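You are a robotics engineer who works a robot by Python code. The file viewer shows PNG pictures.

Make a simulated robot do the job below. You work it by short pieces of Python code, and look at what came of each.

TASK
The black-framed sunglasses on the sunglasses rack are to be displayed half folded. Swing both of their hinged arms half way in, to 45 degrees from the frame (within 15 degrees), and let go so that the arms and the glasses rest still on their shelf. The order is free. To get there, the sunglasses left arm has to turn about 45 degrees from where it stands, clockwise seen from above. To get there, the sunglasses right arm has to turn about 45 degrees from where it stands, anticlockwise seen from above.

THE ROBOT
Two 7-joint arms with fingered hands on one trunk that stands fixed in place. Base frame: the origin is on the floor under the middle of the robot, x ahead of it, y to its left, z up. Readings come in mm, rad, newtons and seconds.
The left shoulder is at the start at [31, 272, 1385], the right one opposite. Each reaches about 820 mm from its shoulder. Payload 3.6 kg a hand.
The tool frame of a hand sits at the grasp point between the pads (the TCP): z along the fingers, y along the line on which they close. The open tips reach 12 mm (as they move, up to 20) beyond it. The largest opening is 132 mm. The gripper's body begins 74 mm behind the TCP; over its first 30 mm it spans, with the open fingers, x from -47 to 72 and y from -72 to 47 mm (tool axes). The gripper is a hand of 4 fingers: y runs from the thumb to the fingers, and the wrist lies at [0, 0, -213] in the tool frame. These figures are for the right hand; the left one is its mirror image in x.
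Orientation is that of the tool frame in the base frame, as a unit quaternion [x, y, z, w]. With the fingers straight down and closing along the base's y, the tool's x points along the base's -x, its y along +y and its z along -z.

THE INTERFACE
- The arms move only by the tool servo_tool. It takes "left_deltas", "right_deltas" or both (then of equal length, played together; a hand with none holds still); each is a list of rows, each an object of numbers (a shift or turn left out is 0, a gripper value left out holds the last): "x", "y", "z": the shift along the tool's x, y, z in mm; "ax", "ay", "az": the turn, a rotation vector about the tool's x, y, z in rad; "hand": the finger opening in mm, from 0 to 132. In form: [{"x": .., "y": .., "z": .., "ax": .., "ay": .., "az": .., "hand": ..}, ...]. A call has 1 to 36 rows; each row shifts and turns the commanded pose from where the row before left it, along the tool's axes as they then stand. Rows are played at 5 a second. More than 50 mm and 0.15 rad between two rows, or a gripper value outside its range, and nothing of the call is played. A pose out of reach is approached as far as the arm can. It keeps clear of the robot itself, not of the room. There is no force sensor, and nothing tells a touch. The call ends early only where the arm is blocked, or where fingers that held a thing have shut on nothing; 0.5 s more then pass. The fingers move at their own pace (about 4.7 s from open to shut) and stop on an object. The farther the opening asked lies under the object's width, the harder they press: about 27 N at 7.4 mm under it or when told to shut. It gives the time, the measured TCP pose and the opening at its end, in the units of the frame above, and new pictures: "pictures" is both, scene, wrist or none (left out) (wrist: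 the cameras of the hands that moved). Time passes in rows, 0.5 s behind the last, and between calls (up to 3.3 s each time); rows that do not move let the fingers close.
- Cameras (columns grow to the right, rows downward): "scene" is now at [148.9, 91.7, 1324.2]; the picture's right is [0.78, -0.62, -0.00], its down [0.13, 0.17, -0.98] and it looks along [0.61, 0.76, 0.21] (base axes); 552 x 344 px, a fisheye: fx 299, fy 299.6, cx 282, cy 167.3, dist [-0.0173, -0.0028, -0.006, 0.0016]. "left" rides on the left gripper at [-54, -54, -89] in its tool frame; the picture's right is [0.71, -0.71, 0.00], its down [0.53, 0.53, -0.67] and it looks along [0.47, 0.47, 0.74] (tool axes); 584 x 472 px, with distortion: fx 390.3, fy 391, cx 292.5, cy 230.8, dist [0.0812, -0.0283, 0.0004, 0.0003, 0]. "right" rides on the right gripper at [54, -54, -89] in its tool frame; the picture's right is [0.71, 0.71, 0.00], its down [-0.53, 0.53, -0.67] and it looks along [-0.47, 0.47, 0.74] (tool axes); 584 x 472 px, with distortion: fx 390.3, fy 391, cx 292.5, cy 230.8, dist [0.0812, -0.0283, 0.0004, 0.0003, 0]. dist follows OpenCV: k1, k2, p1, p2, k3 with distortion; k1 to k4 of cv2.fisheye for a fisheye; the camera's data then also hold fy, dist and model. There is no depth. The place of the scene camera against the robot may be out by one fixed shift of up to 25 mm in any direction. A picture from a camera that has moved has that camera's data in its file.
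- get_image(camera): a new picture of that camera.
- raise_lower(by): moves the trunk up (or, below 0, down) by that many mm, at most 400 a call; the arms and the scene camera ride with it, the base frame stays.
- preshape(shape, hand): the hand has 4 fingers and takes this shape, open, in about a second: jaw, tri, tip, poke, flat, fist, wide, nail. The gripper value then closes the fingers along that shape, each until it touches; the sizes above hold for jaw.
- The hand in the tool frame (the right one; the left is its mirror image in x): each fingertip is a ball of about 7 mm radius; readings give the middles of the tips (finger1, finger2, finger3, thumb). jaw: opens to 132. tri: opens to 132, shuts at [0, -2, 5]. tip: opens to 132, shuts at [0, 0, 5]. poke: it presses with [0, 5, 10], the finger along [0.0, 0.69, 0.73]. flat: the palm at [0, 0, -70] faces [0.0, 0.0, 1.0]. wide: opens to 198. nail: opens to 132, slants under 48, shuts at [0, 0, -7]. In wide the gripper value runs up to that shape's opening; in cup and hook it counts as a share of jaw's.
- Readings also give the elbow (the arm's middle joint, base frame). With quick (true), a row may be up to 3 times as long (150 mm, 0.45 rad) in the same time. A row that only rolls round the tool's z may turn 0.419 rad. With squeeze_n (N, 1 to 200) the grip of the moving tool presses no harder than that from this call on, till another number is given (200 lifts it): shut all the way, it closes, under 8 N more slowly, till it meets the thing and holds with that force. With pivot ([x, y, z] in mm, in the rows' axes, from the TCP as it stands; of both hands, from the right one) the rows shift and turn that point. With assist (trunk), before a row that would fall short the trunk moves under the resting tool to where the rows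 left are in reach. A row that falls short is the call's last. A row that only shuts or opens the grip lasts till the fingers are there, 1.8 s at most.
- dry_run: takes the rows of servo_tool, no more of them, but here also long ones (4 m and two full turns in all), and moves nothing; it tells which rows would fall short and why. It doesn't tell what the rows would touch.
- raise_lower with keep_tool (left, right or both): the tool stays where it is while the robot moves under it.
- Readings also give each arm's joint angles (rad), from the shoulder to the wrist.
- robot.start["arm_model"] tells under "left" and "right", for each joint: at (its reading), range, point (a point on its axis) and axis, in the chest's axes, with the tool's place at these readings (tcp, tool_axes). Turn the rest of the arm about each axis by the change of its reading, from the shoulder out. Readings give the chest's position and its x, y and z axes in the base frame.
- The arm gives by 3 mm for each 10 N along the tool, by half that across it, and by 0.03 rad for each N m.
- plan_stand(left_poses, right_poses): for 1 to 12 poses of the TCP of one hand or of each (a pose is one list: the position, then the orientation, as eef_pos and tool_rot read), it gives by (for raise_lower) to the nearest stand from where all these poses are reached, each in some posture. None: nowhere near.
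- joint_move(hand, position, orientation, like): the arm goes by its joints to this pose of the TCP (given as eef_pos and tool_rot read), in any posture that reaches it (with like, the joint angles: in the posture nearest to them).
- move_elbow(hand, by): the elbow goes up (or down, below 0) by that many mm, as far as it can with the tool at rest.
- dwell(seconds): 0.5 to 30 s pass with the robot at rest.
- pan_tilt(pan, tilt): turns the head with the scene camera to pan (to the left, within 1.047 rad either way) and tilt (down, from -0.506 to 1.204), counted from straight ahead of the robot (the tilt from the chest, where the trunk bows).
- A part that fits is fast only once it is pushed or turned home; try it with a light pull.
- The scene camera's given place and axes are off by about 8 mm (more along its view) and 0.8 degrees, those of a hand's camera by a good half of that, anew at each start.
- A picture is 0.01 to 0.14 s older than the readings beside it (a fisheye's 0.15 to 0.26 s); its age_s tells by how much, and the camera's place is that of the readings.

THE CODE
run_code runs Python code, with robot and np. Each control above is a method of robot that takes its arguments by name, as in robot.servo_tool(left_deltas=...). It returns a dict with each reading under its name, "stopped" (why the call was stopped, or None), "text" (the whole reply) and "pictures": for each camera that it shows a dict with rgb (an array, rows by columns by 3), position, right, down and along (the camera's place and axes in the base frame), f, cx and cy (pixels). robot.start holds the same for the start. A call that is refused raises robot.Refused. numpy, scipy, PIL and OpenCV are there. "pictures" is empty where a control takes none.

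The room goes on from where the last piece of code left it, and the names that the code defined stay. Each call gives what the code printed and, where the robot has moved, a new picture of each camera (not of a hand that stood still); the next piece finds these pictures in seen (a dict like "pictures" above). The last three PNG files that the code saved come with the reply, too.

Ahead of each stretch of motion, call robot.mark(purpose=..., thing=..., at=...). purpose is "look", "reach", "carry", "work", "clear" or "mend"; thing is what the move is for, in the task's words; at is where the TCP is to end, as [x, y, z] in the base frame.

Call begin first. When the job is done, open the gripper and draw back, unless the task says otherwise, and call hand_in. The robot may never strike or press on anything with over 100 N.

Request:
begin()

```text
The code runs in /workdir/runs/start0.
clock: 0.0
left_eef_pos: [277.6, 413.8, 1564.2]
left_tool_rot: [-0.001, 1.0, 0.0, 0.0]
left_width: 131.8
left_shape: jaw
left_fingertips: [[-73.1, -0.1, 4.8], [0.2, 72.7, 5.2], [72.5, 0.6, 5.6], [0.3, -73.4, 5.5]]
left_joint angles: [2.597, 0.15, 1.691, 1.471, -2.499, -2.011, 0.258]
left_elbow: [196.2, 176.0, 1636.0]
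right_eef_pos: [286.5, 44.2, 1469.5]
right_tool_rot: [0.0, 1.0, 0.0, 0.0]
right_width: 132.1
right_shape: jaw
right_fingertips: [[72.1, -0.5, 4.9], [-0.3, 72.2, 5.3], [-72.1, 0.0, 5.8], [0.2, -72.6, 5.5]]
right_joint angles: [2.241, 0.429, -1.072, 1.353, 2.217, -1.874, 0.037]
right_elbow: [275.3, -226.3, 1581.0]
trunk travel left (down, up): [-625.0, 50.0]
chest position: [0.3, -0.4, 1347.3]
chest axes: [[1.0, -0.0001, -0.0014], [0.0001, 1.0, 0.0], [0.0014, 0.0, 1.0]]
head pan, tilt: [0.899, -0.216]
at 0 s; pictures: scene, right, left
```

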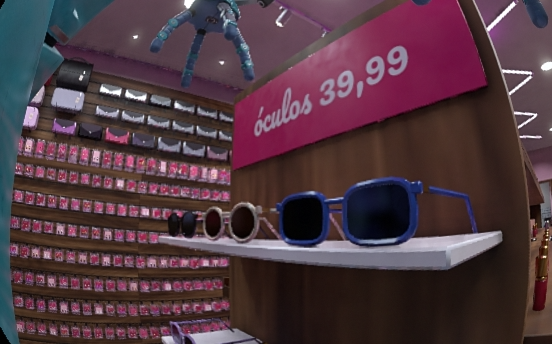

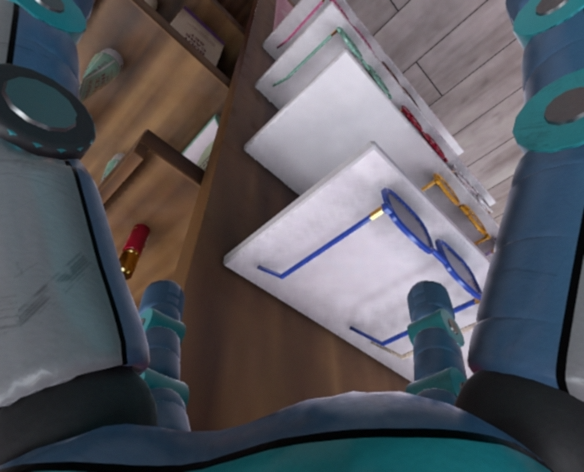

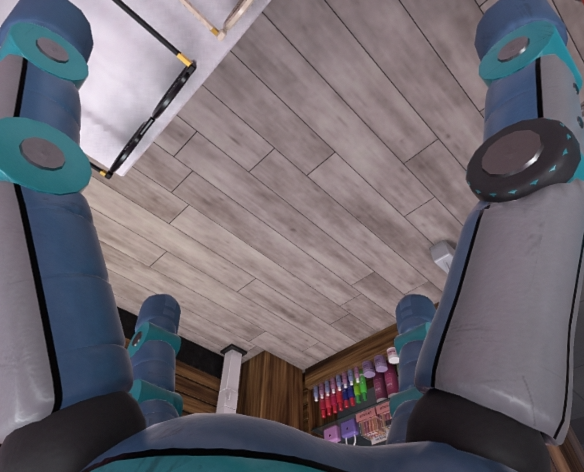

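```python
import cv2, json
from PIL import Image
s=robot.start
print(s.keys())
for k,v in s['pictures'].items():
    print(k,{a:b for a,b in v.items() if a!='rgb'})
print(s['arm_model'])
def up(img,name,box=None,k=3):
    im=Image.fromarray(np.asarray(img).astype(np.uint8))
    if box: im=im.crop(box)
    im=im.resize((im.width*k,im.height*k),Image.BICUBIC); im.save(name)
up(s['pictures']['scene']['rgb'],'a.png',k=3)
up(s['pictures']['left']['rgb'],'b.png',k=2)
up(s['pictures']['right']['rgb'],'c.png',k=2)
```

```text
dict_keys(['stopped', 'text', 'clock', 'left_eef_pos', 'left_tool_rot', 'left_width', 'left_shape', 'left_fingertips', 'left_joint angles', 'left_elbow', 'right_eef_pos', 'right_tool_rot', 'right_width', 'right_shape', 'right_fingertips', 'right_joint angles', 'right_elbow', 'trunk travel left (down, up)', 'chest position', 'chest axes', 'head pan, tilt', 'pictures', 'arm_model'])
scene {'position': array([ 148.9,   91.7, 1324.2]), 'right': array([ 7.826e-01, -6.225e-01, -5.000e-04]), 'down': array([ 0.133 ,  0.1681, -0.9768]), 'along': array([0.6081, 0.7644, 0.2143]), 'f': 299.0, 'cx': 282.0, 'cy': 167.3, 'fy': 299.6, 'dist': array([-0.0173, -0.0028, -0.006 ,  0.0016]), 'model': 'fisheye', 'age_s': 0.175}
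right {'position': array([ 234.3,   -9.8, 1557.4]), 'right': array([-0.7059,  0.7083,  0.0012]), 'down': array([0.5284, 0.5254, 0.6669]), 'along': array([ 0.4718,  0.4714, -0.7451]), 'f': 390.3, 'cx': 292.5, 'cy': 230.8, 'fy': 391.0, 'dist': array([ 0.0812, -0.0283,  0.0004,  0.0003,  0.    ]), 'model': 'radial', 'age_s': 0.04}
left {'position': array([ 331. ,  361.1, 1651.9]), 'right': array([-7.070e-01, -7.072e-01, -1.000e-04]), 'down': array([-0.5258,  0.5256,  0.6688]), 'along': array([-0.4729,  0.473 , -0.7434]), 'f': 390.3, 'cx': 292.5, 'cy': 230.8, 'fy': 391.0, 'dist': array([ 0.0812, -0.0283,  0.0004,  0.0003,  0.    ]), 'model': 'radial', 'age_s': 0.049}
{'left': {'at': [2.59775, 0.14975, 1.69157, 1.47079, -2.50001, -2.01132, 0.25761], 'range': [[-1.15192, 2.96706], [-0.40143, 2.56563], [-2.56563, 2.56563], [0.03491, 2.51327], [-2.86234, 2.86234], [-2.00713, 2.00713], [-3.00197, 3.00197]], 'point': [[19.1, 214.5, 1.5], [29.4, 271.6, 37.2], [77.3, 234.8, 108.7], [194.1, 175.7, 285.9], [229.6, 242.2, 346.4], [274.6, 413.5, 430.0], [274.7, 413.5, 375.0]], 'axis': [[0.0002, -0.9553, -0.2955], [-0.8561, -0.1529, 0.4937], [-0.5111, 0.3931, -0.7644], [-0.8405, -0.0426, 0.5401], [-0.2298, -0.8747, -0.4267], [0.967, -0.2548, 0.0014], [-0.0014, 0.0, 1.0]], 'slides': [False, False, False, False, False, False, False], 'tcp': [274.9, 413.5, 217.1], 'tool_axes': [[-1.0, 0.0, -0.0014], [0.0, 1.0, 0.0], [0.0014, 0.0, -1.0]]}, 'right': {'at': [2.24013, 0.42935, -1.07216, 1.35298, 2.21674, -1.87466, 0.03665], 'range': [[-1.15192, 2.96706], [-0.40143, 2.56563], [-2.56563, 2.56563], [0.03491, 2.51327], [-2.86234, 2.86234], [-2.00713, 2.00713], [-3.00197, 3.00197]], 'point': [[19.1, -214.6, 1.5], [34.8, -273.0, 32.6], [107.6, -267.5, 91.3], [271.2, -226.6, 233.0], [291.4, -143.2, 277.3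], [284.6, 43.6, 336.0], [284.6, 43.6, 281.0]], 'axis': [[-0.0002, -0.9553, 0.2955], [0.621, -0.2317, -0.7488], [0.7772, 0.0586, 0.6265], [-0.5938, -0.2608, 0.7612], [-0.0351, 0.9535, 0.2993], [0.9993, 0.0364, 0.0013], [0.0013, 0.0002, -1.0]], 'slides': [False, False, False, False, False, False, False], 'tcp': [284.8, 43.6, 123.1], 'tool_axes': [[-1.0, 0.0002, -0.0013], [0.0002, 1.0, 0.0002], [0.0013, 0.0002, -1.0]]}}
at 0 s; pictures: a.png, b.png, c.png
```

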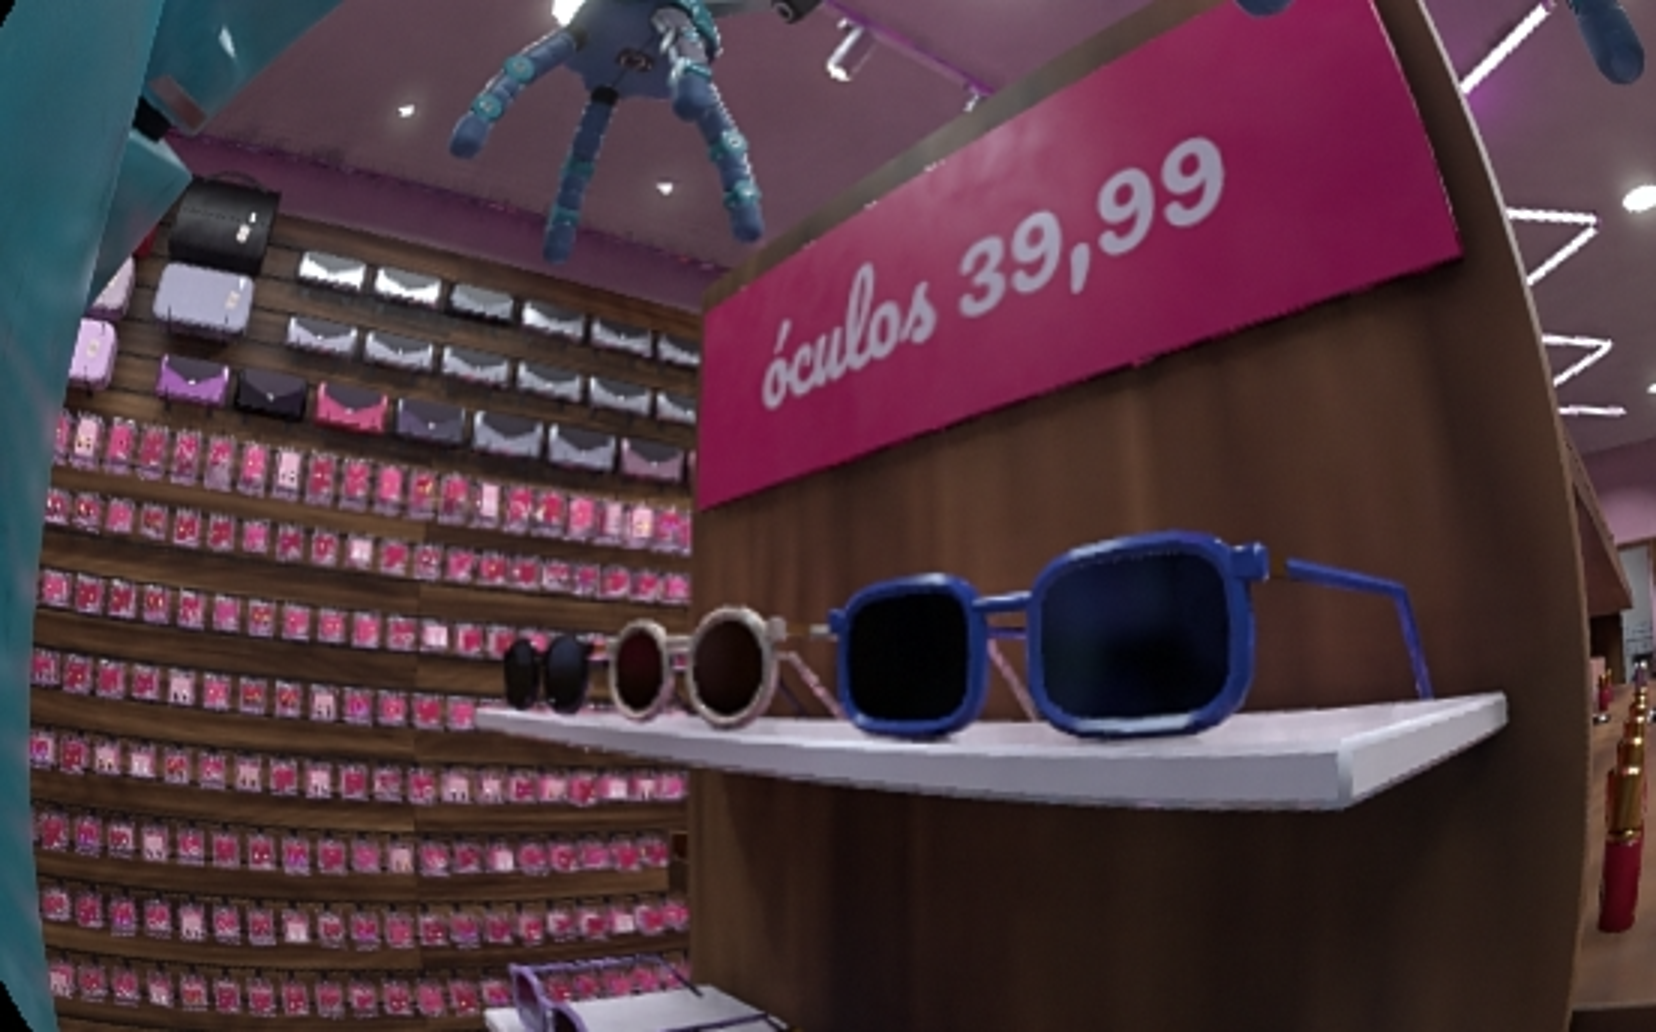

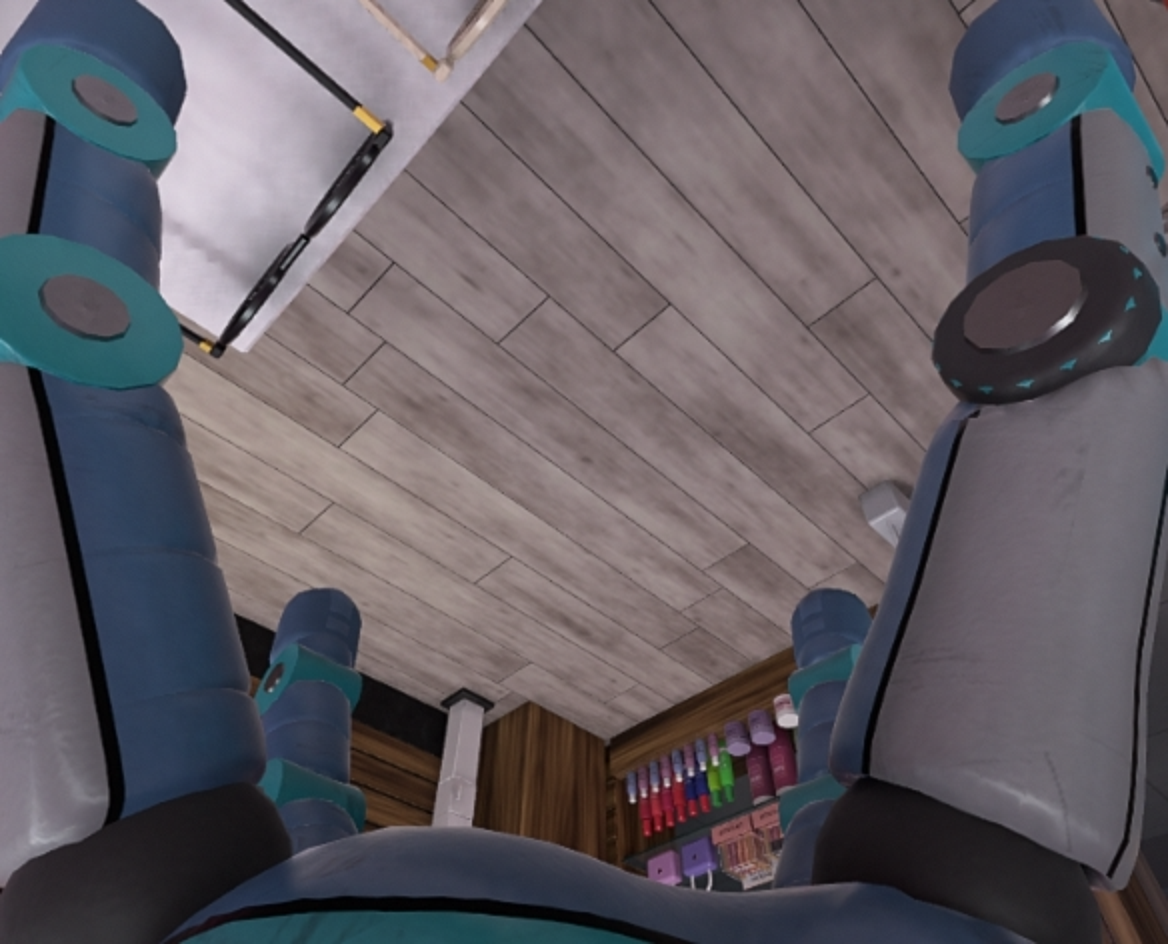

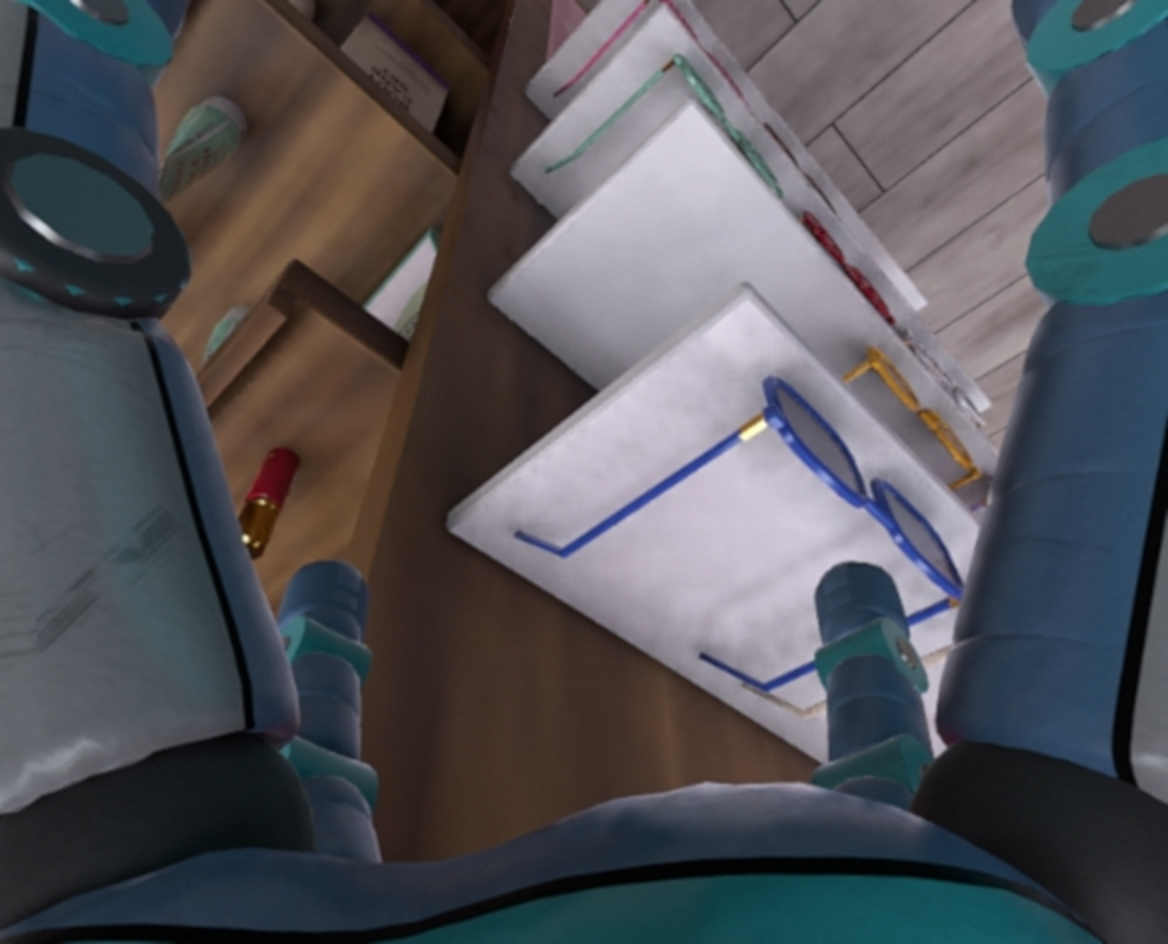

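```python
from scipy.spatial.transform import Rotation as Rot
np.set_printoptions(precision=3,suppress=True)
def K(c): return np.array([[c['f'],0,c['cx']],[0,c.get('fy',c['f']),c['cy']],[0,0,1.]])
def Rc(c): return np.array([c['right'],c['down'],c['along']],float).T
def ray(c,u,v):
    p=np.array([[[u,v]]],float)
    if c.get('model')=='fisheye': n=cv2.fisheye.undistortPoints(p,K(c),np.array(c['dist'],float))
    else: n=cv2.undistortPoints(p,K(c),np.array(c['dist'],float))
    d=Rc(c)@np.array([n[0,0,0],n[0,0,1],1.]); return np.array(c['position'],float),d/np.linalg.norm(d)
def proj(c,P):
    P=np.atleast_2d(np.array(P,float)); q=(P-c['position'])@Rc(c)
    if c.get('model')=='fisheye': r,_=cv2.fisheye.projectPoints(q.reshape(-1,1,3),np.zeros(3),np.zeros(3),K(c),np.array(c['dist'],float))
    else: r,_=cv2.projectPoints(q.reshape(-1,1,3),np.zeros(3),np.zeros(3),K(c),np.array(c['dist'],float))
    return r.reshape(-1,2)
def tri(*rs):
    A=np.zeros((3,3));b=np.zeros(3)
    for o,d in rs:
        M=np.eye(3)-np.outer(d,d);A+=M;b+=M@o
    P=np.linalg.solve(A,b)
    return P,[float(np.linalg.norm(np.cross(P-o,d))) for o,d in rs]
def onz(c,u,v,z):
    o,d=ray(c,u,v); return o+d*(z-o[2])/d[2]
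S0,L0,R0=[s['pictures'][k] for k in('scene','left','right')]
def px(u,v,k,box=(0,0)): return ((u+.5)/k-.5+box[0],(v+.5)/k-.5+box[1])
print('FR',tri(ray(S0,*px(1343,748,3)),ray(R0,*px(747,287,2))))
print('BR',tri(ray(S0,*px(1503,692,3)),ray(R0,*px(449,522,2))))
print('FL',tri(ray(S0,*px(476,710,3)),ray(L0,*px(245,351,2))))
print('blue hinge',tri(ray(S0,*px(1278,567,3)),ray(R0,*px(753,429,2))))
print('blue bend',tri(ray(S0,*px(1400,590,3)),ray(R0,*px(565,552,2))))
print('blue tip',tri(ray(S0,*px(1427,697,3)),ray(R0,*px(518,536,2))))
print('beige far',tri(ray(S0,*px(610,640,3)),ray(L0,*px(441,72,2))))
print('black near',tri(ray(S0,*px(590,648,3)),ray(L0,*px(386,131,2))))
print('black far',tri(ray(S0,*px(505,655,3)),ray(L0,*px(217,352,2))))
up(S0['rgb'],'a.png',(150,190,300,260),k=10)
up(L0['rgb'],'b.png',(60,0,290,200),k=5)
```

```text
FR (array([ 291.09 ,  136.547, 1309.696]), [6.974420126052243, 6.974420126052196])
BR (array([ 461.924,  136.774, 1310.338]), [7.5567893055338775, 7.5567893055338535])
FL (array([ 294.434,  647.411, 1309.586]), [2.5753852109597766, 2.575385210959939])
blue hinge (array([ 315.622,  160.596, 1344.37 ]), [4.246764690045327, 4.246764690045494])
blue bend (array([ 410.206,  160.424, 1344.456]), [5.710645440510416, 5.710645440510583])
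blue tip (array([ 444.463,  162.273, 1312.248]), [5.891682091948006, 5.891682091948032])
beige far (array([ 306.809,  458.723, 1347.367]), [0.6469169033059643, 0.646916903305993])
black near (array([ 309.339,  490.197, 1345.036]), [1.349810211274466, 1.349810211274521])
black far (array([ 306.965,  627.588, 1344.533]), [2.5417946645726683, 2.541794664572571])
at 0 s; pictures: a.png, b.png
```

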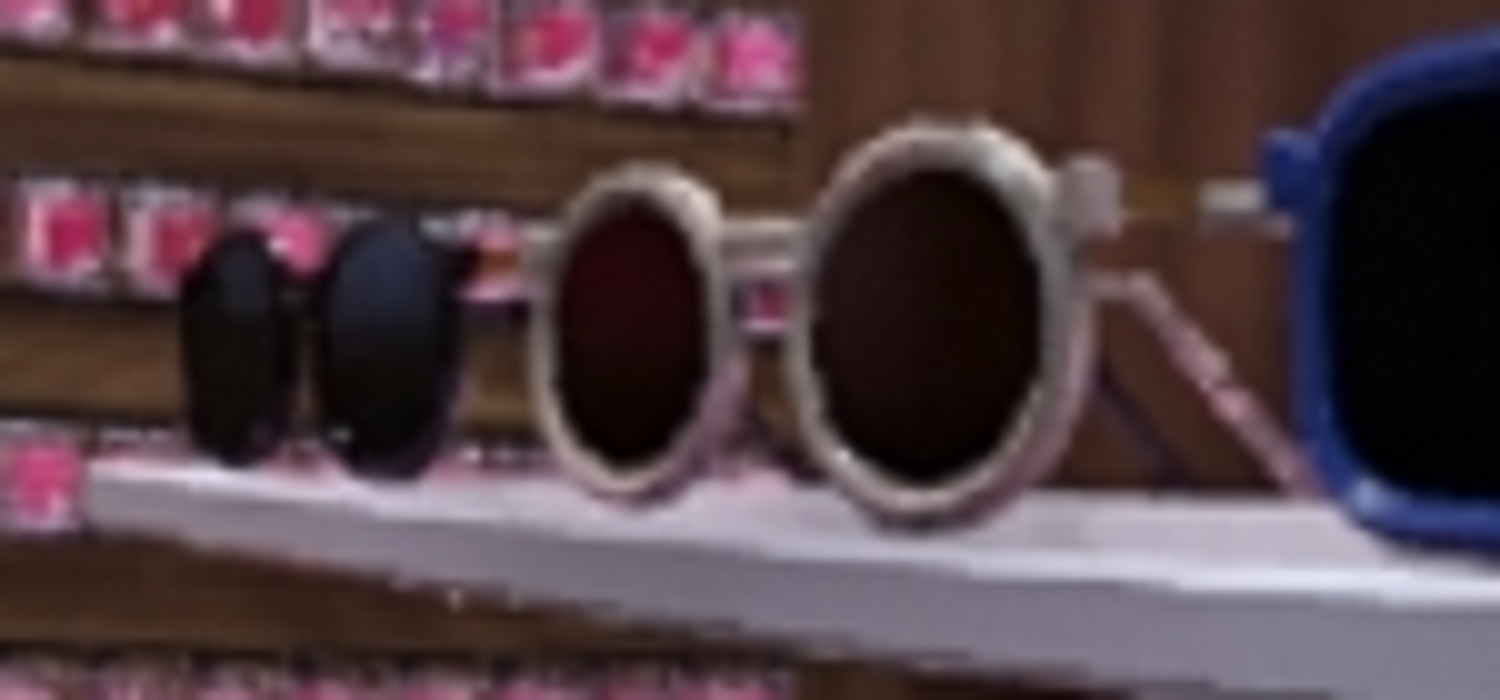

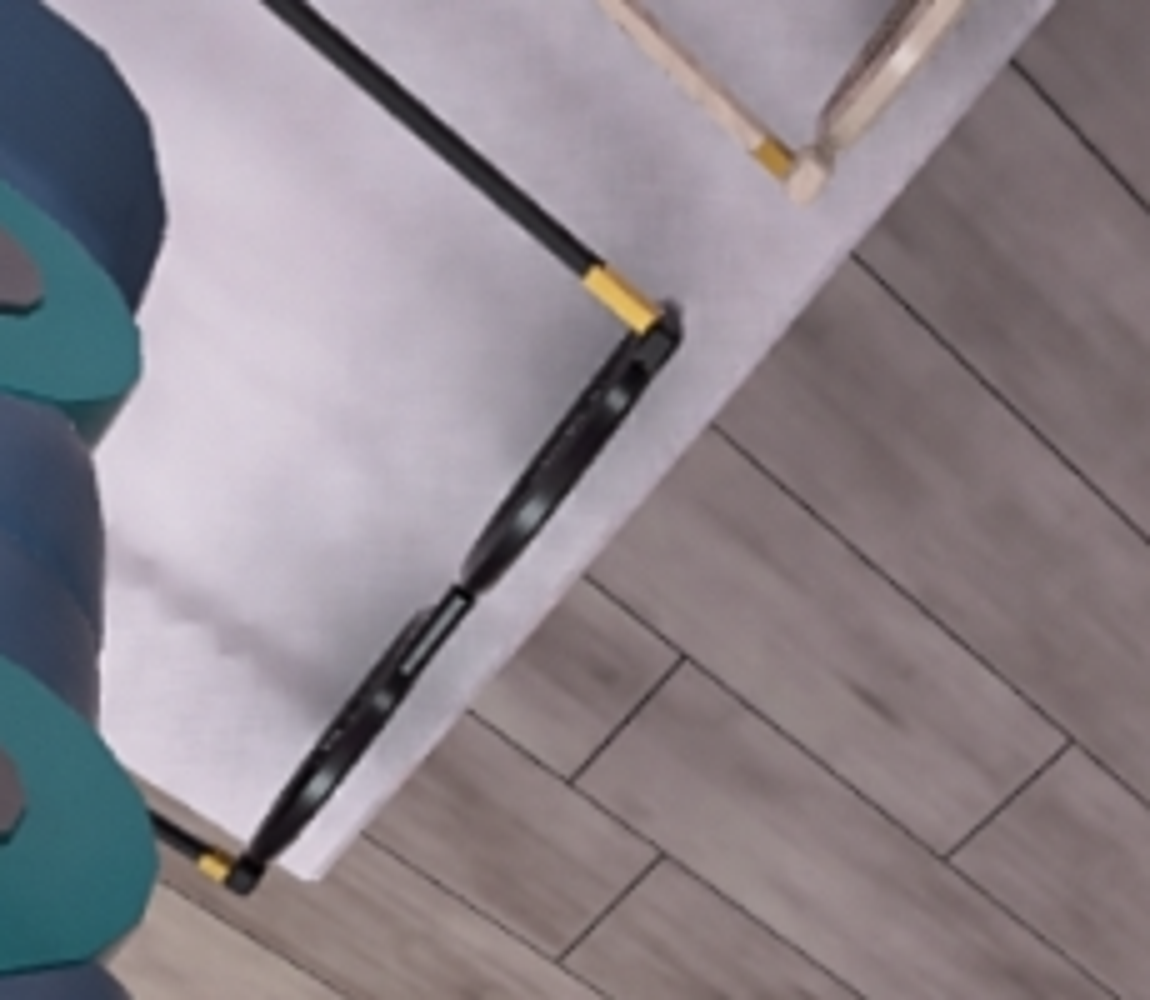

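```python
Rdown=Rot.from_quat([0,1,0,0])
def ori(yaw,tilt,roll=0,yaw2=0):
    # yaw about base z, then tilt (fingers toward +x), roll about base x, then yaw2 about base z
    return Rot.from_euler('z',yaw2,degrees=True)*Rot.from_euler('x',roll,degrees=True)*Rot.from_euler('y',-tilt,degrees=True)*Rot.from_euler('z',yaw,degrees=True)*Rdown
cmd={'p':np.array(s['left_eef_pos'],float),'R':Rot.from_quat(s['left_tool_rot'])}
def rows_from(poses,p=None,R=None):
    p=cmd['p'].copy() if p is None else p; R=cmd['R'] if R is None else R
    rows=[]
    for P,Q,h in poses:
        d=R.inv().apply(np.array(P)-p); a=(R.inv()*Q).as_rotvec()
        r=dict(x=float(d[0]),y=float(d[1]),z=float(d[2]),ax=float(a[0]),ay=float(a[1]),az=float(a[2]))
        if h is not None: r['hand']=float(h)
        rows.append(r); p=np.array(P,float);R=Q
    return rows
def line(P,Q,n,h=None,p=None,R=None):
    p=cmd['p'] if p is None else p; R=cmd['R'] if R is None else R
    a=(R.inv()*Q).as_rotvec(); out=[]
    for i in range(1,n+1):
        t=i/n; t=t*t*(3-2*t)
        out.append((p+(np.array(P)-p)*t,R*Rot.from_rotvec(a*t),h))
    return out
Rl0=Rot.from_quat(s['left_tool_rot'])
cam_t=Rl0.inv().apply(L0['position']-np.array(s['left_eef_pos'])); cam_R=Rl0.inv().as_matrix()@Rc(L0)
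print(cam_t,cam_R)
def camat(P,Q):
    c=dict(L0); c['position']=np.array(P)+Q.apply(cam_t); M=Q.as_matrix()@cam_R
    c['right'],c['down'],c['along']=M.T; return c
G=np.array([[309,490,1345],[410,490,1345],[445,490,1311],[309,627,1345],[410,627,1345],[445,627,1311]])
Q1=ori(-90,18)
for P in ([305,470,1510],[315,490,1480],[320,500,1460],[330,530,1430],[345,558,1395]):
    print(P,proj(camat(P,Q1),G).round().tolist())
for P in ([305,470,1510],[315,490,1480],[320,500,1460]):
    print(P,proj(camat(P,ori(-80,8)),G).round().tolist())
ps=line([310,480,1490],ori(-85,10),18)+[([345,558,1395],Q1,None),([355,558,1345],Q1,None),([342,558,1355],Q1,None)]
r=robot.dry_run(left_deltas=rows_from(ps)); print(r['text'])
# panel and sign
for uv in [(703,290),(706,318),(698,510),(1460,255)]:
    o,d=ray(S0,*px(*uv,3)); print(o+d*(462-o[0])/d[0])
```

```text
[-53.294 -52.807 -87.7  ] [[ 0.708  0.525  0.472]
 [-0.706  0.527  0.474]
 [ 0.    -0.669  0.743]]
[305, 470, 1510] [[380.0, 7.0], [266.0, 103.0], [250.0, 100.0], [496.0, 159.0], [378.0, 207.0], [353.0, 193.0]]
[315, 490, 1480] [[365.0, -11.0], [240.0, 103.0], [227.0, 99.0], [500.0, 166.0], [370.0, 217.0], [343.0, 201.0]]
[320, 500, 1460] [[354.0, -17.0], [223.0, 108.0], [211.0, 103.0], [504.0, 177.0], [364.0, 229.0], [337.0, 210.0]]
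[330, 530, 1430] [[308.0, -75.0], [167.0, 94.0], [163.0, 91.0], [501.0, 177.0], [343.0, 236.0], [315.0, 214.0]]
[345, 558, 1395] [[233.0, -192.0], [85.0, 77.0], [98.0, 77.0], [515.0, 185.0], [322.0, 253.0], [293.0, 224.0]]
[305, 470, 1510] [[338.0, 52.0], [219.0, 129.0], [198.0, 125.0], [425.0, 199.0], [319.0, 240.0], [293.0, 226.0]]
[315, 490, 1480] [[333.0, 32.0], [198.0, 123.0], [177.0, 120.0], [433.0, 204.0], [314.0, 248.0], [285.0, 232.0]]
[320, 500, 1460] [[329.0, 23.0], [182.0, 125.0], [162.0, 121.0], [439.0, 212.0], [310.0, 258.0], [280.0, 240.0]]
every row is in reach
left fingertips at the last pose, as now bent (base frame): [[342.0, 485.0, 1350.0], [412.0, 558.0, 1373.0], [343.0, 631.0, 1350.0], [273.0, 558.0, 1328.0]]
[ 462.     671.417 1641.769]
[ 462.     663.457 1613.934]
[ 462.     661.806 1459.554]
[ 462.     135.787 1464.309]
at 0 s; pictures: scene
```

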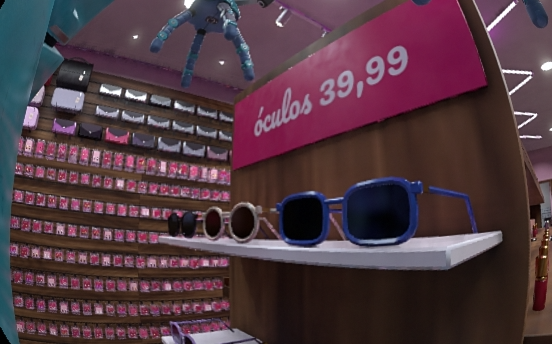

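```python
log=[]
def go(poses,**kw):
    r=robot.servo_tool(left_deltas=rows_from(poses),pictures='both',**kw)
    cmd['p']=np.array(poses[-1][0],float);cmd['R']=poses[-1][1]
    Q=Rot.from_quat(r['left_tool_rot'])
    print('stopped',r['stopped'],'pos',r['left_eef_pos'],'cmd',cmd['p'],'rot err',(Q*cmd['R'].inv()).as_rotvec(),'w',r['left_width'])
    print('tips tool',r['left_fingertips']); print('tips base',(Q.apply(r['left_fingertips'])+r['left_eef_pos']).round(1).tolist())
    print('joints',r['left_joint angles'],'elbow',r['left_elbow'],'chest',r['chest position'])
    log.append(r); return r
robot.mark(purpose='reach',thing='black-framed sunglasses',at=[315,490,1480])
r1=go(line([315,490,1480],ori(-80,8),15))
L1=robot.get_image(camera='left')['pictures']['left']; S1=robot.get_image(camera='scene')['pictures']['scene']
up(L1['rgb'],'a.png',(130,0,480,290),k=4)
```

```text
stopped None pos [315.1, 490.0, 1479.0] cmd [ 315.  490. 1480.] rot err [ 0.     0.006 -0.001] w 131.8
tips tool [[-73.1, -0.1, 4.8], [0.2, 72.7, 5.2], [72.5, 0.6, 5.6], [0.3, -73.4, 5.5]]
tips base [[328.1, 418.0, 1475.9], [386.7, 502.7, 1483.4], [304.1, 561.5, 1471.9], [244.1, 477.7, 1463.9]]
joints [2.594, 0.288, 1.883, 1.632, -2.403, -1.627, -1.148] elbow [200.8, 217.7, 1645.5] chest [0.3, -0.4, 1347.7]
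at 4 s; pictures: scene, left, a.png
```

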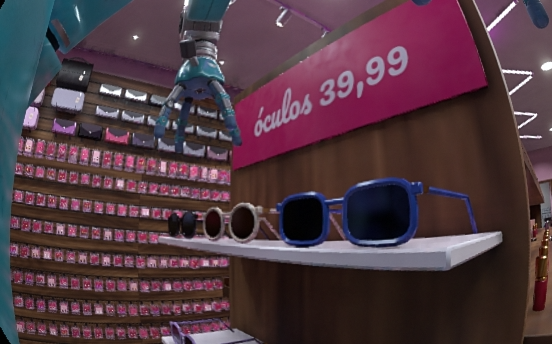

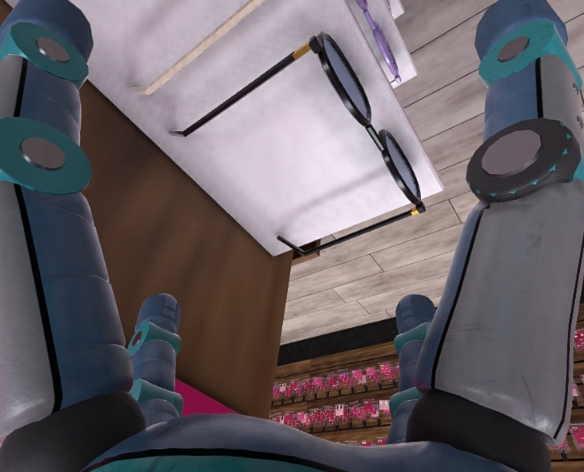

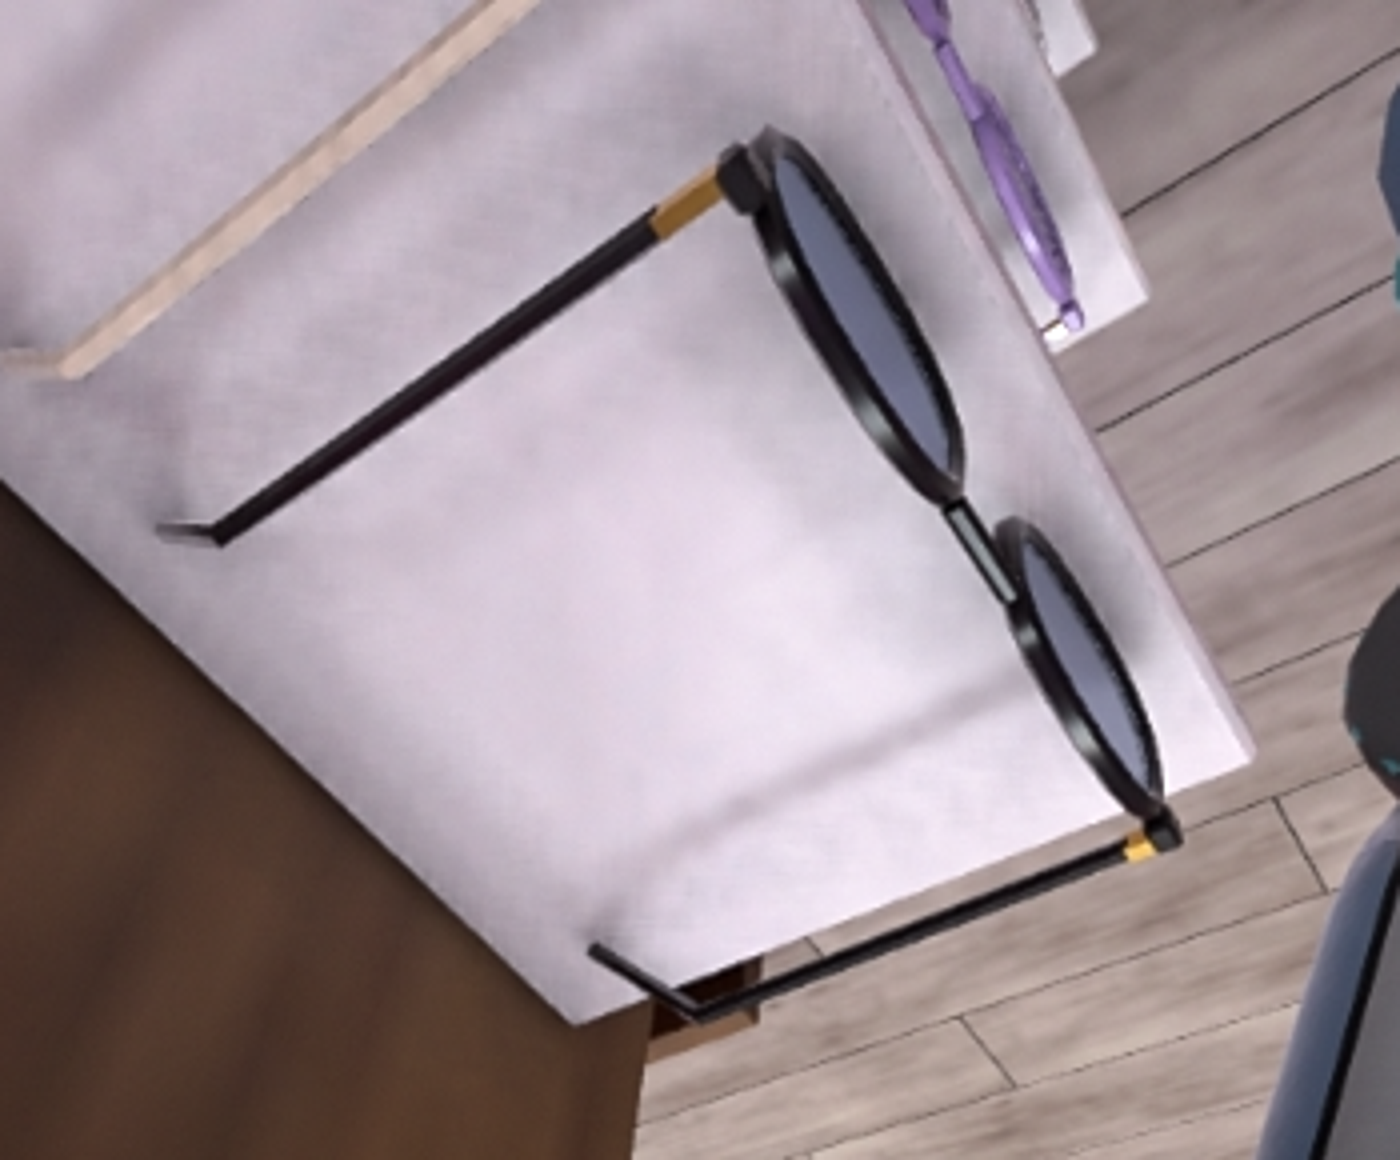

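```python
def avg(cam,n=6):
    cs=[robot.get_image(camera=cam)['pictures'][cam] for _ in range(n)]
    c=dict(cs[-1]); c['rgb']=np.mean([x['rgb'].astype(float) for x in cs],0); return c
L1=avg('left'); S1=avg('scene')
from PIL import ImageDraw
def tiles(items,name,half=20,k=12,cols=3,gamma=0.7,marks=None):
    n=len(items); rows=(n+cols-1)//cols; w=2*half*k
    out=Image.new('RGB',(cols*w,rows*w))
    for i,(c,u,v) in enumerate(items):
        u=int(round(u));v=int(round(v))
        a=(255*(np.asarray(c['rgb'],float)/255)**gamma).astype(np.uint8)
        t=Image.fromarray(a).crop((u-half,v-half,u+half,v+half)).resize((w,w),Image.BICUBIC)
        d=ImageDraw.Draw(t)
        for x in range(u-half,u+half):
            if x%5==0:
                X=(x-(u-half)+.5)*k; d.text((X-8,2),str(x),fill=(255,255,0))
                for y in range(v-half,v+half):
                    if y%5==0:
                        Y=(y-(v-half)+.5)*k; d.ellipse((X-1,Y-1,X+1,Y+1),fill=(0,255,0))
        for y in range(v-half,v+half):
            if y%5==0: d.text((2,(y-(v-half)+.5)*k-5),str(y),fill=(255,255,0))
        out.paste(t,((i%cols)*w,(i//cols)*w))
    out.save(name)
tiles([(L1,307,48),(L1,415,208),(L1,180,132),(L1,292,245),(L1,375,138),(L1,440,190),(L0,186,61),(L0,112,172),(L0,148,126)],'a.png')
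tiles([(L1,160,308),(L1,415,308),(L1,142,90),(L1,275,250),(S1,158,130),(S1,181,145),(S1,237,138),(S0,155,46),(S0,186,80),(S0,248,73),(S1,165,232),(S1,190,222)],'b.png',half=24,k=8,cols=4)
```

```text
at 4 s; pictures: a.png, b.png
```

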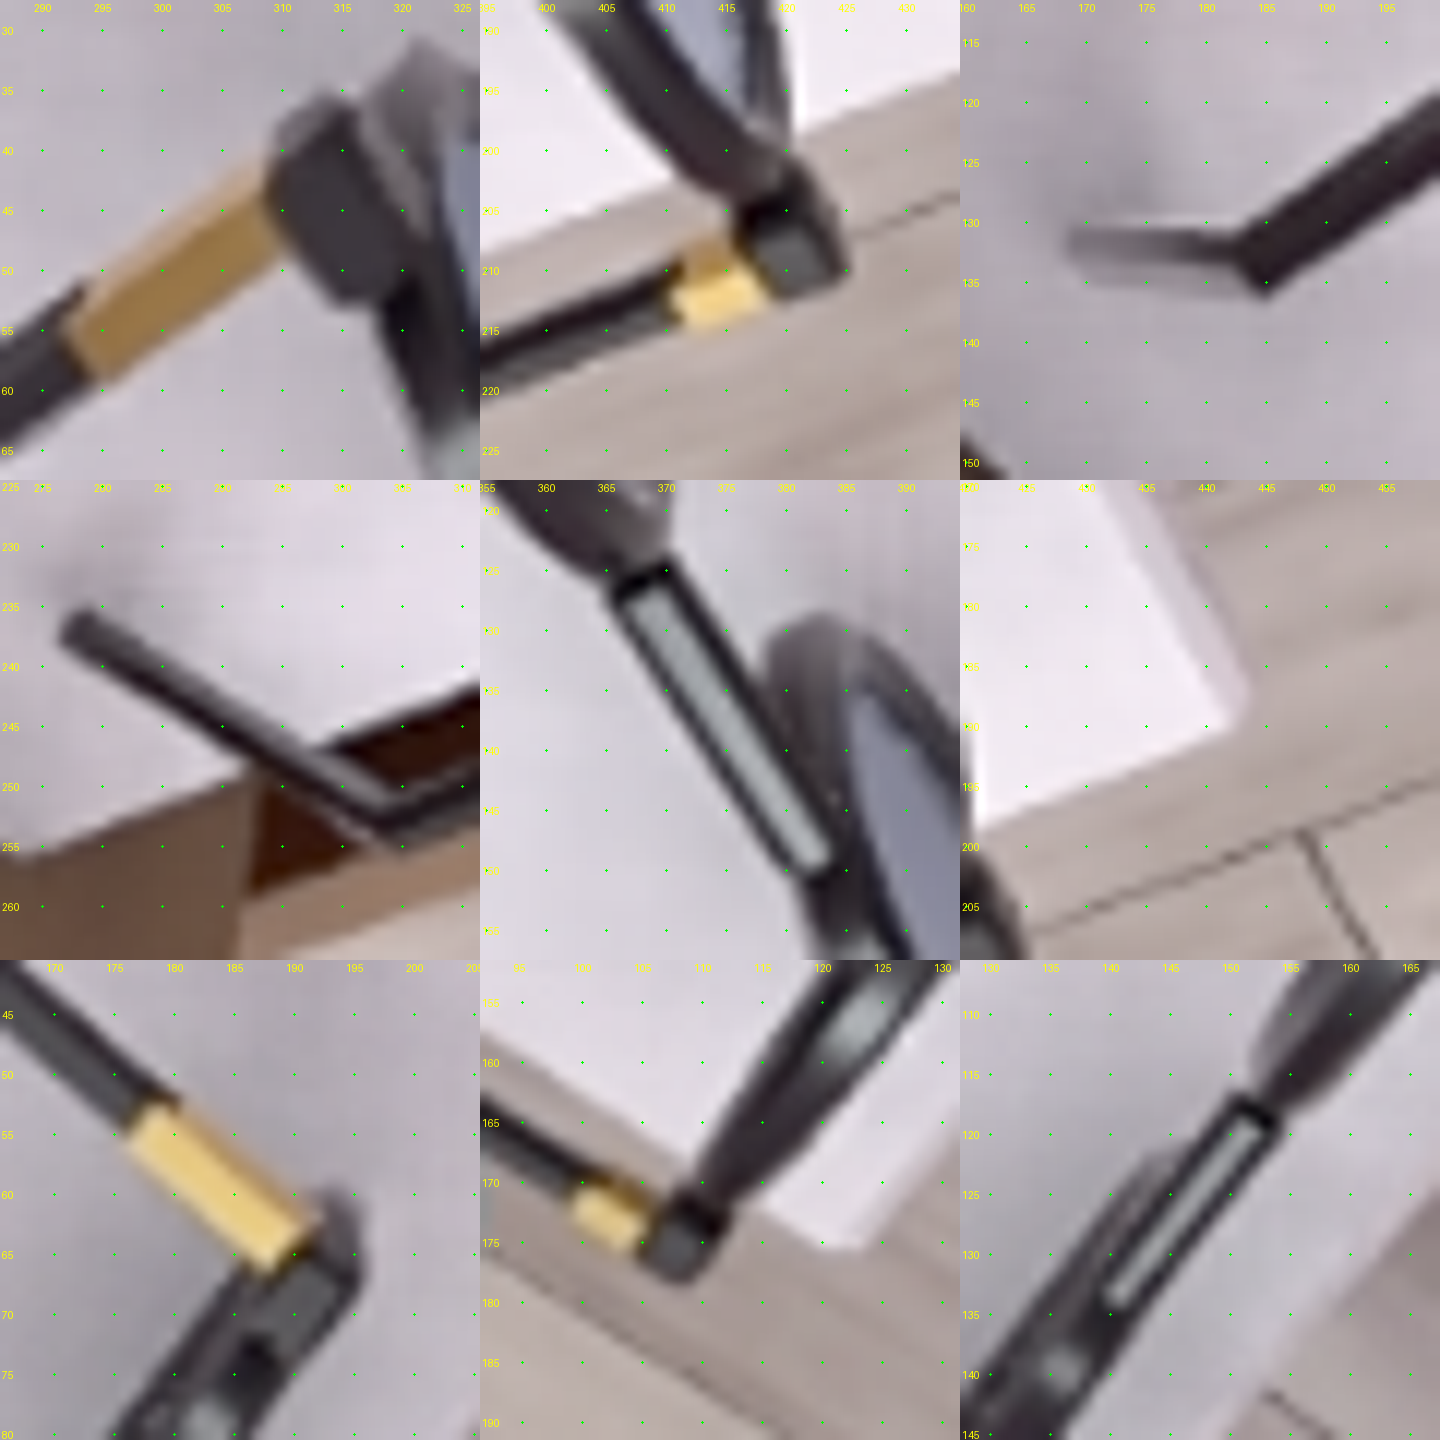

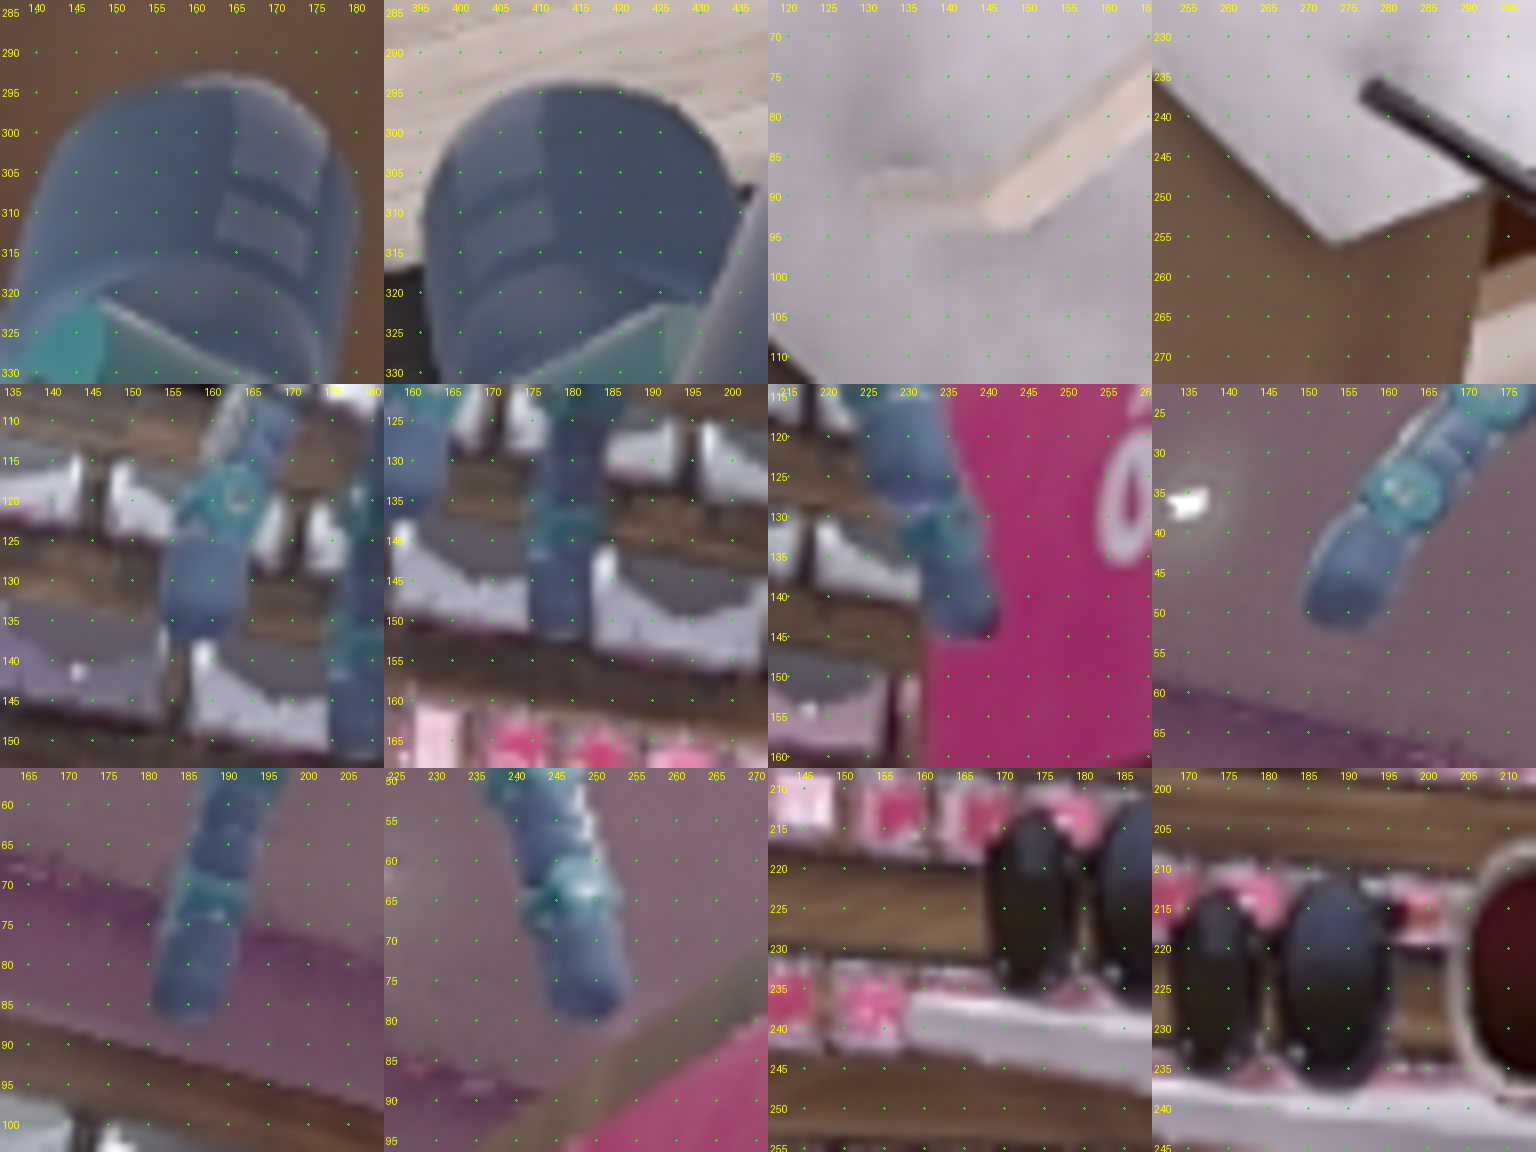

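```python
from scipy.optimize import least_squares
def tipsb(r): return Rot.from_quat(r['left_tool_rot']).apply(r['left_fingertips'])+np.array(r['left_eef_pos'])
def corr(c,e):
    d=dict(c); M=Rc(c); d['position']=np.array(c['position'])+M@e[:3]
    M=M@Rot.from_rotvec(e[3:]).as_matrix(); d['right'],d['down'],d['along']=M.T; return d
g1=robot.get_image(camera='left'); print(g1.keys())
T0=tipsb(s);T1=tipsb(r1)
print(L1['position'],r1['pictures']['left']['position'])
print(proj(L1,T1),proj(S1,T1),proj(S0,T0))
obs=[ # cam kind, cam, name or fixed pt, u, v, sigma
('l',L1,'gRa',293.2,57.0,.5),('l',L0,'gRa',177.8,54.0,.5),
('l',L1,'gRb',309.3,45.8,.6),('l',L0,'gRb',189.7,64.8,.6),
('l',L1,'gL',414.0,212.0,.4),('l',L0,'gL',102.2,173.0,.4),
('l',L1,'eL',421.0,209.2,.5),('l',L0,'eL',108.0,175.7,.5),
('l',L1,'brA',367.6,127.5,.5),('l',L0,'brA',152.0,119.3,.5),
('l',L1,'brB',382.7,149.6,.5),('l',L0,'brB',140.0,134.4,.5),
('l',L1,'FL',442.0,190.3,.7),('l',L0,'FL',122.5,176.2,.7),('s',S1,'FL',158.3,235.3,.7),
('s',S1,'gRb',197.2,214.5,1.),
('l',L1,T1[1],159,313,2),('l',L1,T1[2],415.5,313,2),
('s',S1,T1[3],158.5,132.3,.8),('s',S1,T1[2],178.5,148.3,.8),('s',S1,T1[1],237,141,.8),
('s',S0,T0[0],248.2,75.5,.8),('s',S0,T0[1],185,83,.8),('s',S0,T0[2],154,47.3,.8),
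('s',S0,'FR',*px(1343,748,3),1),('r',R0,'FR',*px(747,287,2),1),
('s',S0,'BR',*px(1503,692,3),1),('r',R0,'BR',*px(449,524,2),1),
('s',S0,'bh',*px(1278,567,3),1),('r',R0,'bh',*px(753,429,2),1),
('s',S0,'bb',*px(1400,590,3),1),('r',R0,'bb',*px(565,552,2),1),
('l',L1,'BL',273.2,256.2,.6),
]
def bundle(obs,extra=None):
    names=sorted({o[2] for o in obs if isinstance(o[2],str)})
    x0=[0]*18
    for n in names:
        rs=[ray(o[1],o[3],o[4]) for o in obs if isinstance(o[2],str) and o[2]==n]
        x0+=list(tri(*rs)[0] if len(rs)>1 else rs[0][0]+rs[0][1]*(1330-rs[0][0][2])/rs[0][1][2])
    def un(x): return {'l':x[:6],'s':x[6:12],'r':x[12:18]},{n:x[18+3*i:21+3*i] for i,n in enumerate(names)}
    def f(x):
        E,P=un(x); res=[]
        for k,c,n,u,v,sg in obs:
            X=P[n] if isinstance(n,str) else n
            res+=list((proj(corr(c,E[k]),X)[0]-[u,v])/sg)
        for k,(a,b) in {'l':(3,.006),'s':(10,.01),'r':(3,.006)}.items():
            res+=list(E[k][:3]/a)+list(E[k][3:]/b)
        res+=[(P[n][2]-P['FL'][2])/.5 for n in('FR','BR','BL')]
        res+=[(P['gL'][2]-P['gRa'][2])/1.,(P['gRb'][2]-P['gRa'][2])/.3,(P['brA'][2]-P['brB'][2])/.3]
        if extra: res+=extra(P)
        return np.array(res)
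    so=least_squares(f,np.array(x0,float),x_scale='jac'); E,P=un(so.x)
    sd=np.sqrt(np.diag(np.linalg.inv(so.jac.T@so.jac))); sE,sP=un(sd)
    print('cost',so.cost,len(so.fun)); print(so.fun.round(1))
    for k in E: print(k,E[k],sE[k])
    for n in P: print(n,P[n].round(1),sP[n].round(1))
    return E,P
E,PT=bundle(obs)
c=corr(L1,E['l']); zt=PT['gRa'][2]; zs=PT['FL'][2]
for n,u,v,z in [('bendR',183.5,134,zt),('bendL',299.8,254.3,zt),('tipR',168.7,132.3,zs+2),('tipL',277.3,236.5,zs+2),('beige bend',146,92.5,zt+2),('armR in',240,92,zt),('gold w1',291.4,54.6,zt),('gold w2',295.2,59.5,zt)]:
    print(n,onz(c,u,v,z))
```

```text
dict_keys(['stopped', 'text', 'taken', 'pictures'])
[ 260.3  428.4 1561.8] [ 260.3  428.4 1561.8]
[[ 48.24   16.675]
 [162.004 311.072]
 [421.683 310.226]
 [537.145  15.471]] [[234.866 115.333]
 [240.185 134.6  ]
 [181.119 141.129]
 [161.048 124.47 ]] [[252.883  65.721]
 [188.065  72.862]
 [158.893  35.819]
 [235.742  22.14 ]]
cost 17.369128442484577 90
[-0.2 -0.1 -0.1  0.3  0.  -0.1 -0.1  0.1  0.2  0.4  0.3 -0.5 -0.2 -0.3
 -0.2  0.4  0.3 -0.1 -0.2 -0.3 -0.1  0.6  0.7 -0.2  0.6 -0.9 -1.1  0.
  0.5 -0.4  0.2  0.3  0.9  0.6 -0.9  0.3 -0.   1.4  0.2 -0.3 -1.1  0.8
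 -0.7 -0.7 -0.5 -1.4  1.4  0.1  1.   0.1  1.2  0.8  0.4  0.7  0.2  0.2
 -1.1 -0.5 -1.1 -0.7 -0.3 -0.1 -0.2 -0.2 -0.   0.   0.6 -0.1 -1.5  1.8
 -0.1 -0.1  0.9 -1.  -1.1  0.  -0.1  0.2  0.1  0.8  0.7 -0.5  0.   0.6
 -0.3  0.3  0.  -0.   0.1  0.1]
l [ 1.889 -0.439 -4.547  0.011 -0.    -0.001] [0.869 0.994 0.877 0.004 0.004 0.003]
s [  8.902 -10.416 -11.477   0.     -0.001   0.002] [2.355 1.633 2.148 0.004 0.005 0.003]
r [ 0.208  2.446  2.162 -0.003  0.     0.003] [2.356 2.661 2.824 0.006 0.006 0.005]
BL [ 460.9  636.  1319.9] [1.9 1.7 1.5]
BR [ 455.6  127.  1320.1] [5.1 2.2 1.5]
FL [ 296.5  636.  1319.9] [0.9 1.5 1.4]
FR [ 292.5  127.9 1319.8] [3.3 2.1 1.5]
bb [ 404.8  149.2 1354.3] [4.2 2.2 1.5]
bh [ 315.6  150.2 1354.7] [3.3 2.2 1.4]
brA [ 310.6  540.9 1353.3] [0.6 1.  1.8]
brB [ 310.1  559.5 1353.2] [0.6 1.2 1.9]
eL [ 308.9  615.5 1354.7] [0.9 2.  2.2]
gL [ 313.9  615.7 1355. ] [0.8 1.5 1.6]
gRa [ 324.1  483.  1355. ] [0.4 0.5 1.4]
gRb [ 313.9  483.  1355. ] [0.4 0.5 1.4]
bendR [ 410.322  484.004 1354.997]
bendL [ 410.481  614.642 1354.997]
tipR [ 443.195  486.292 1321.927]
tipL [ 439.101  614.182 1321.927]
beige bend [ 407.423  452.852 1356.997]
armR in [ 360.927  482.241 1354.997]
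gold w1 [ 324.164  481.52  1354.997]
gold w2 [ 323.903  484.632 1354.997]
at 4 s; pictures: none, as the robot has not moved
```

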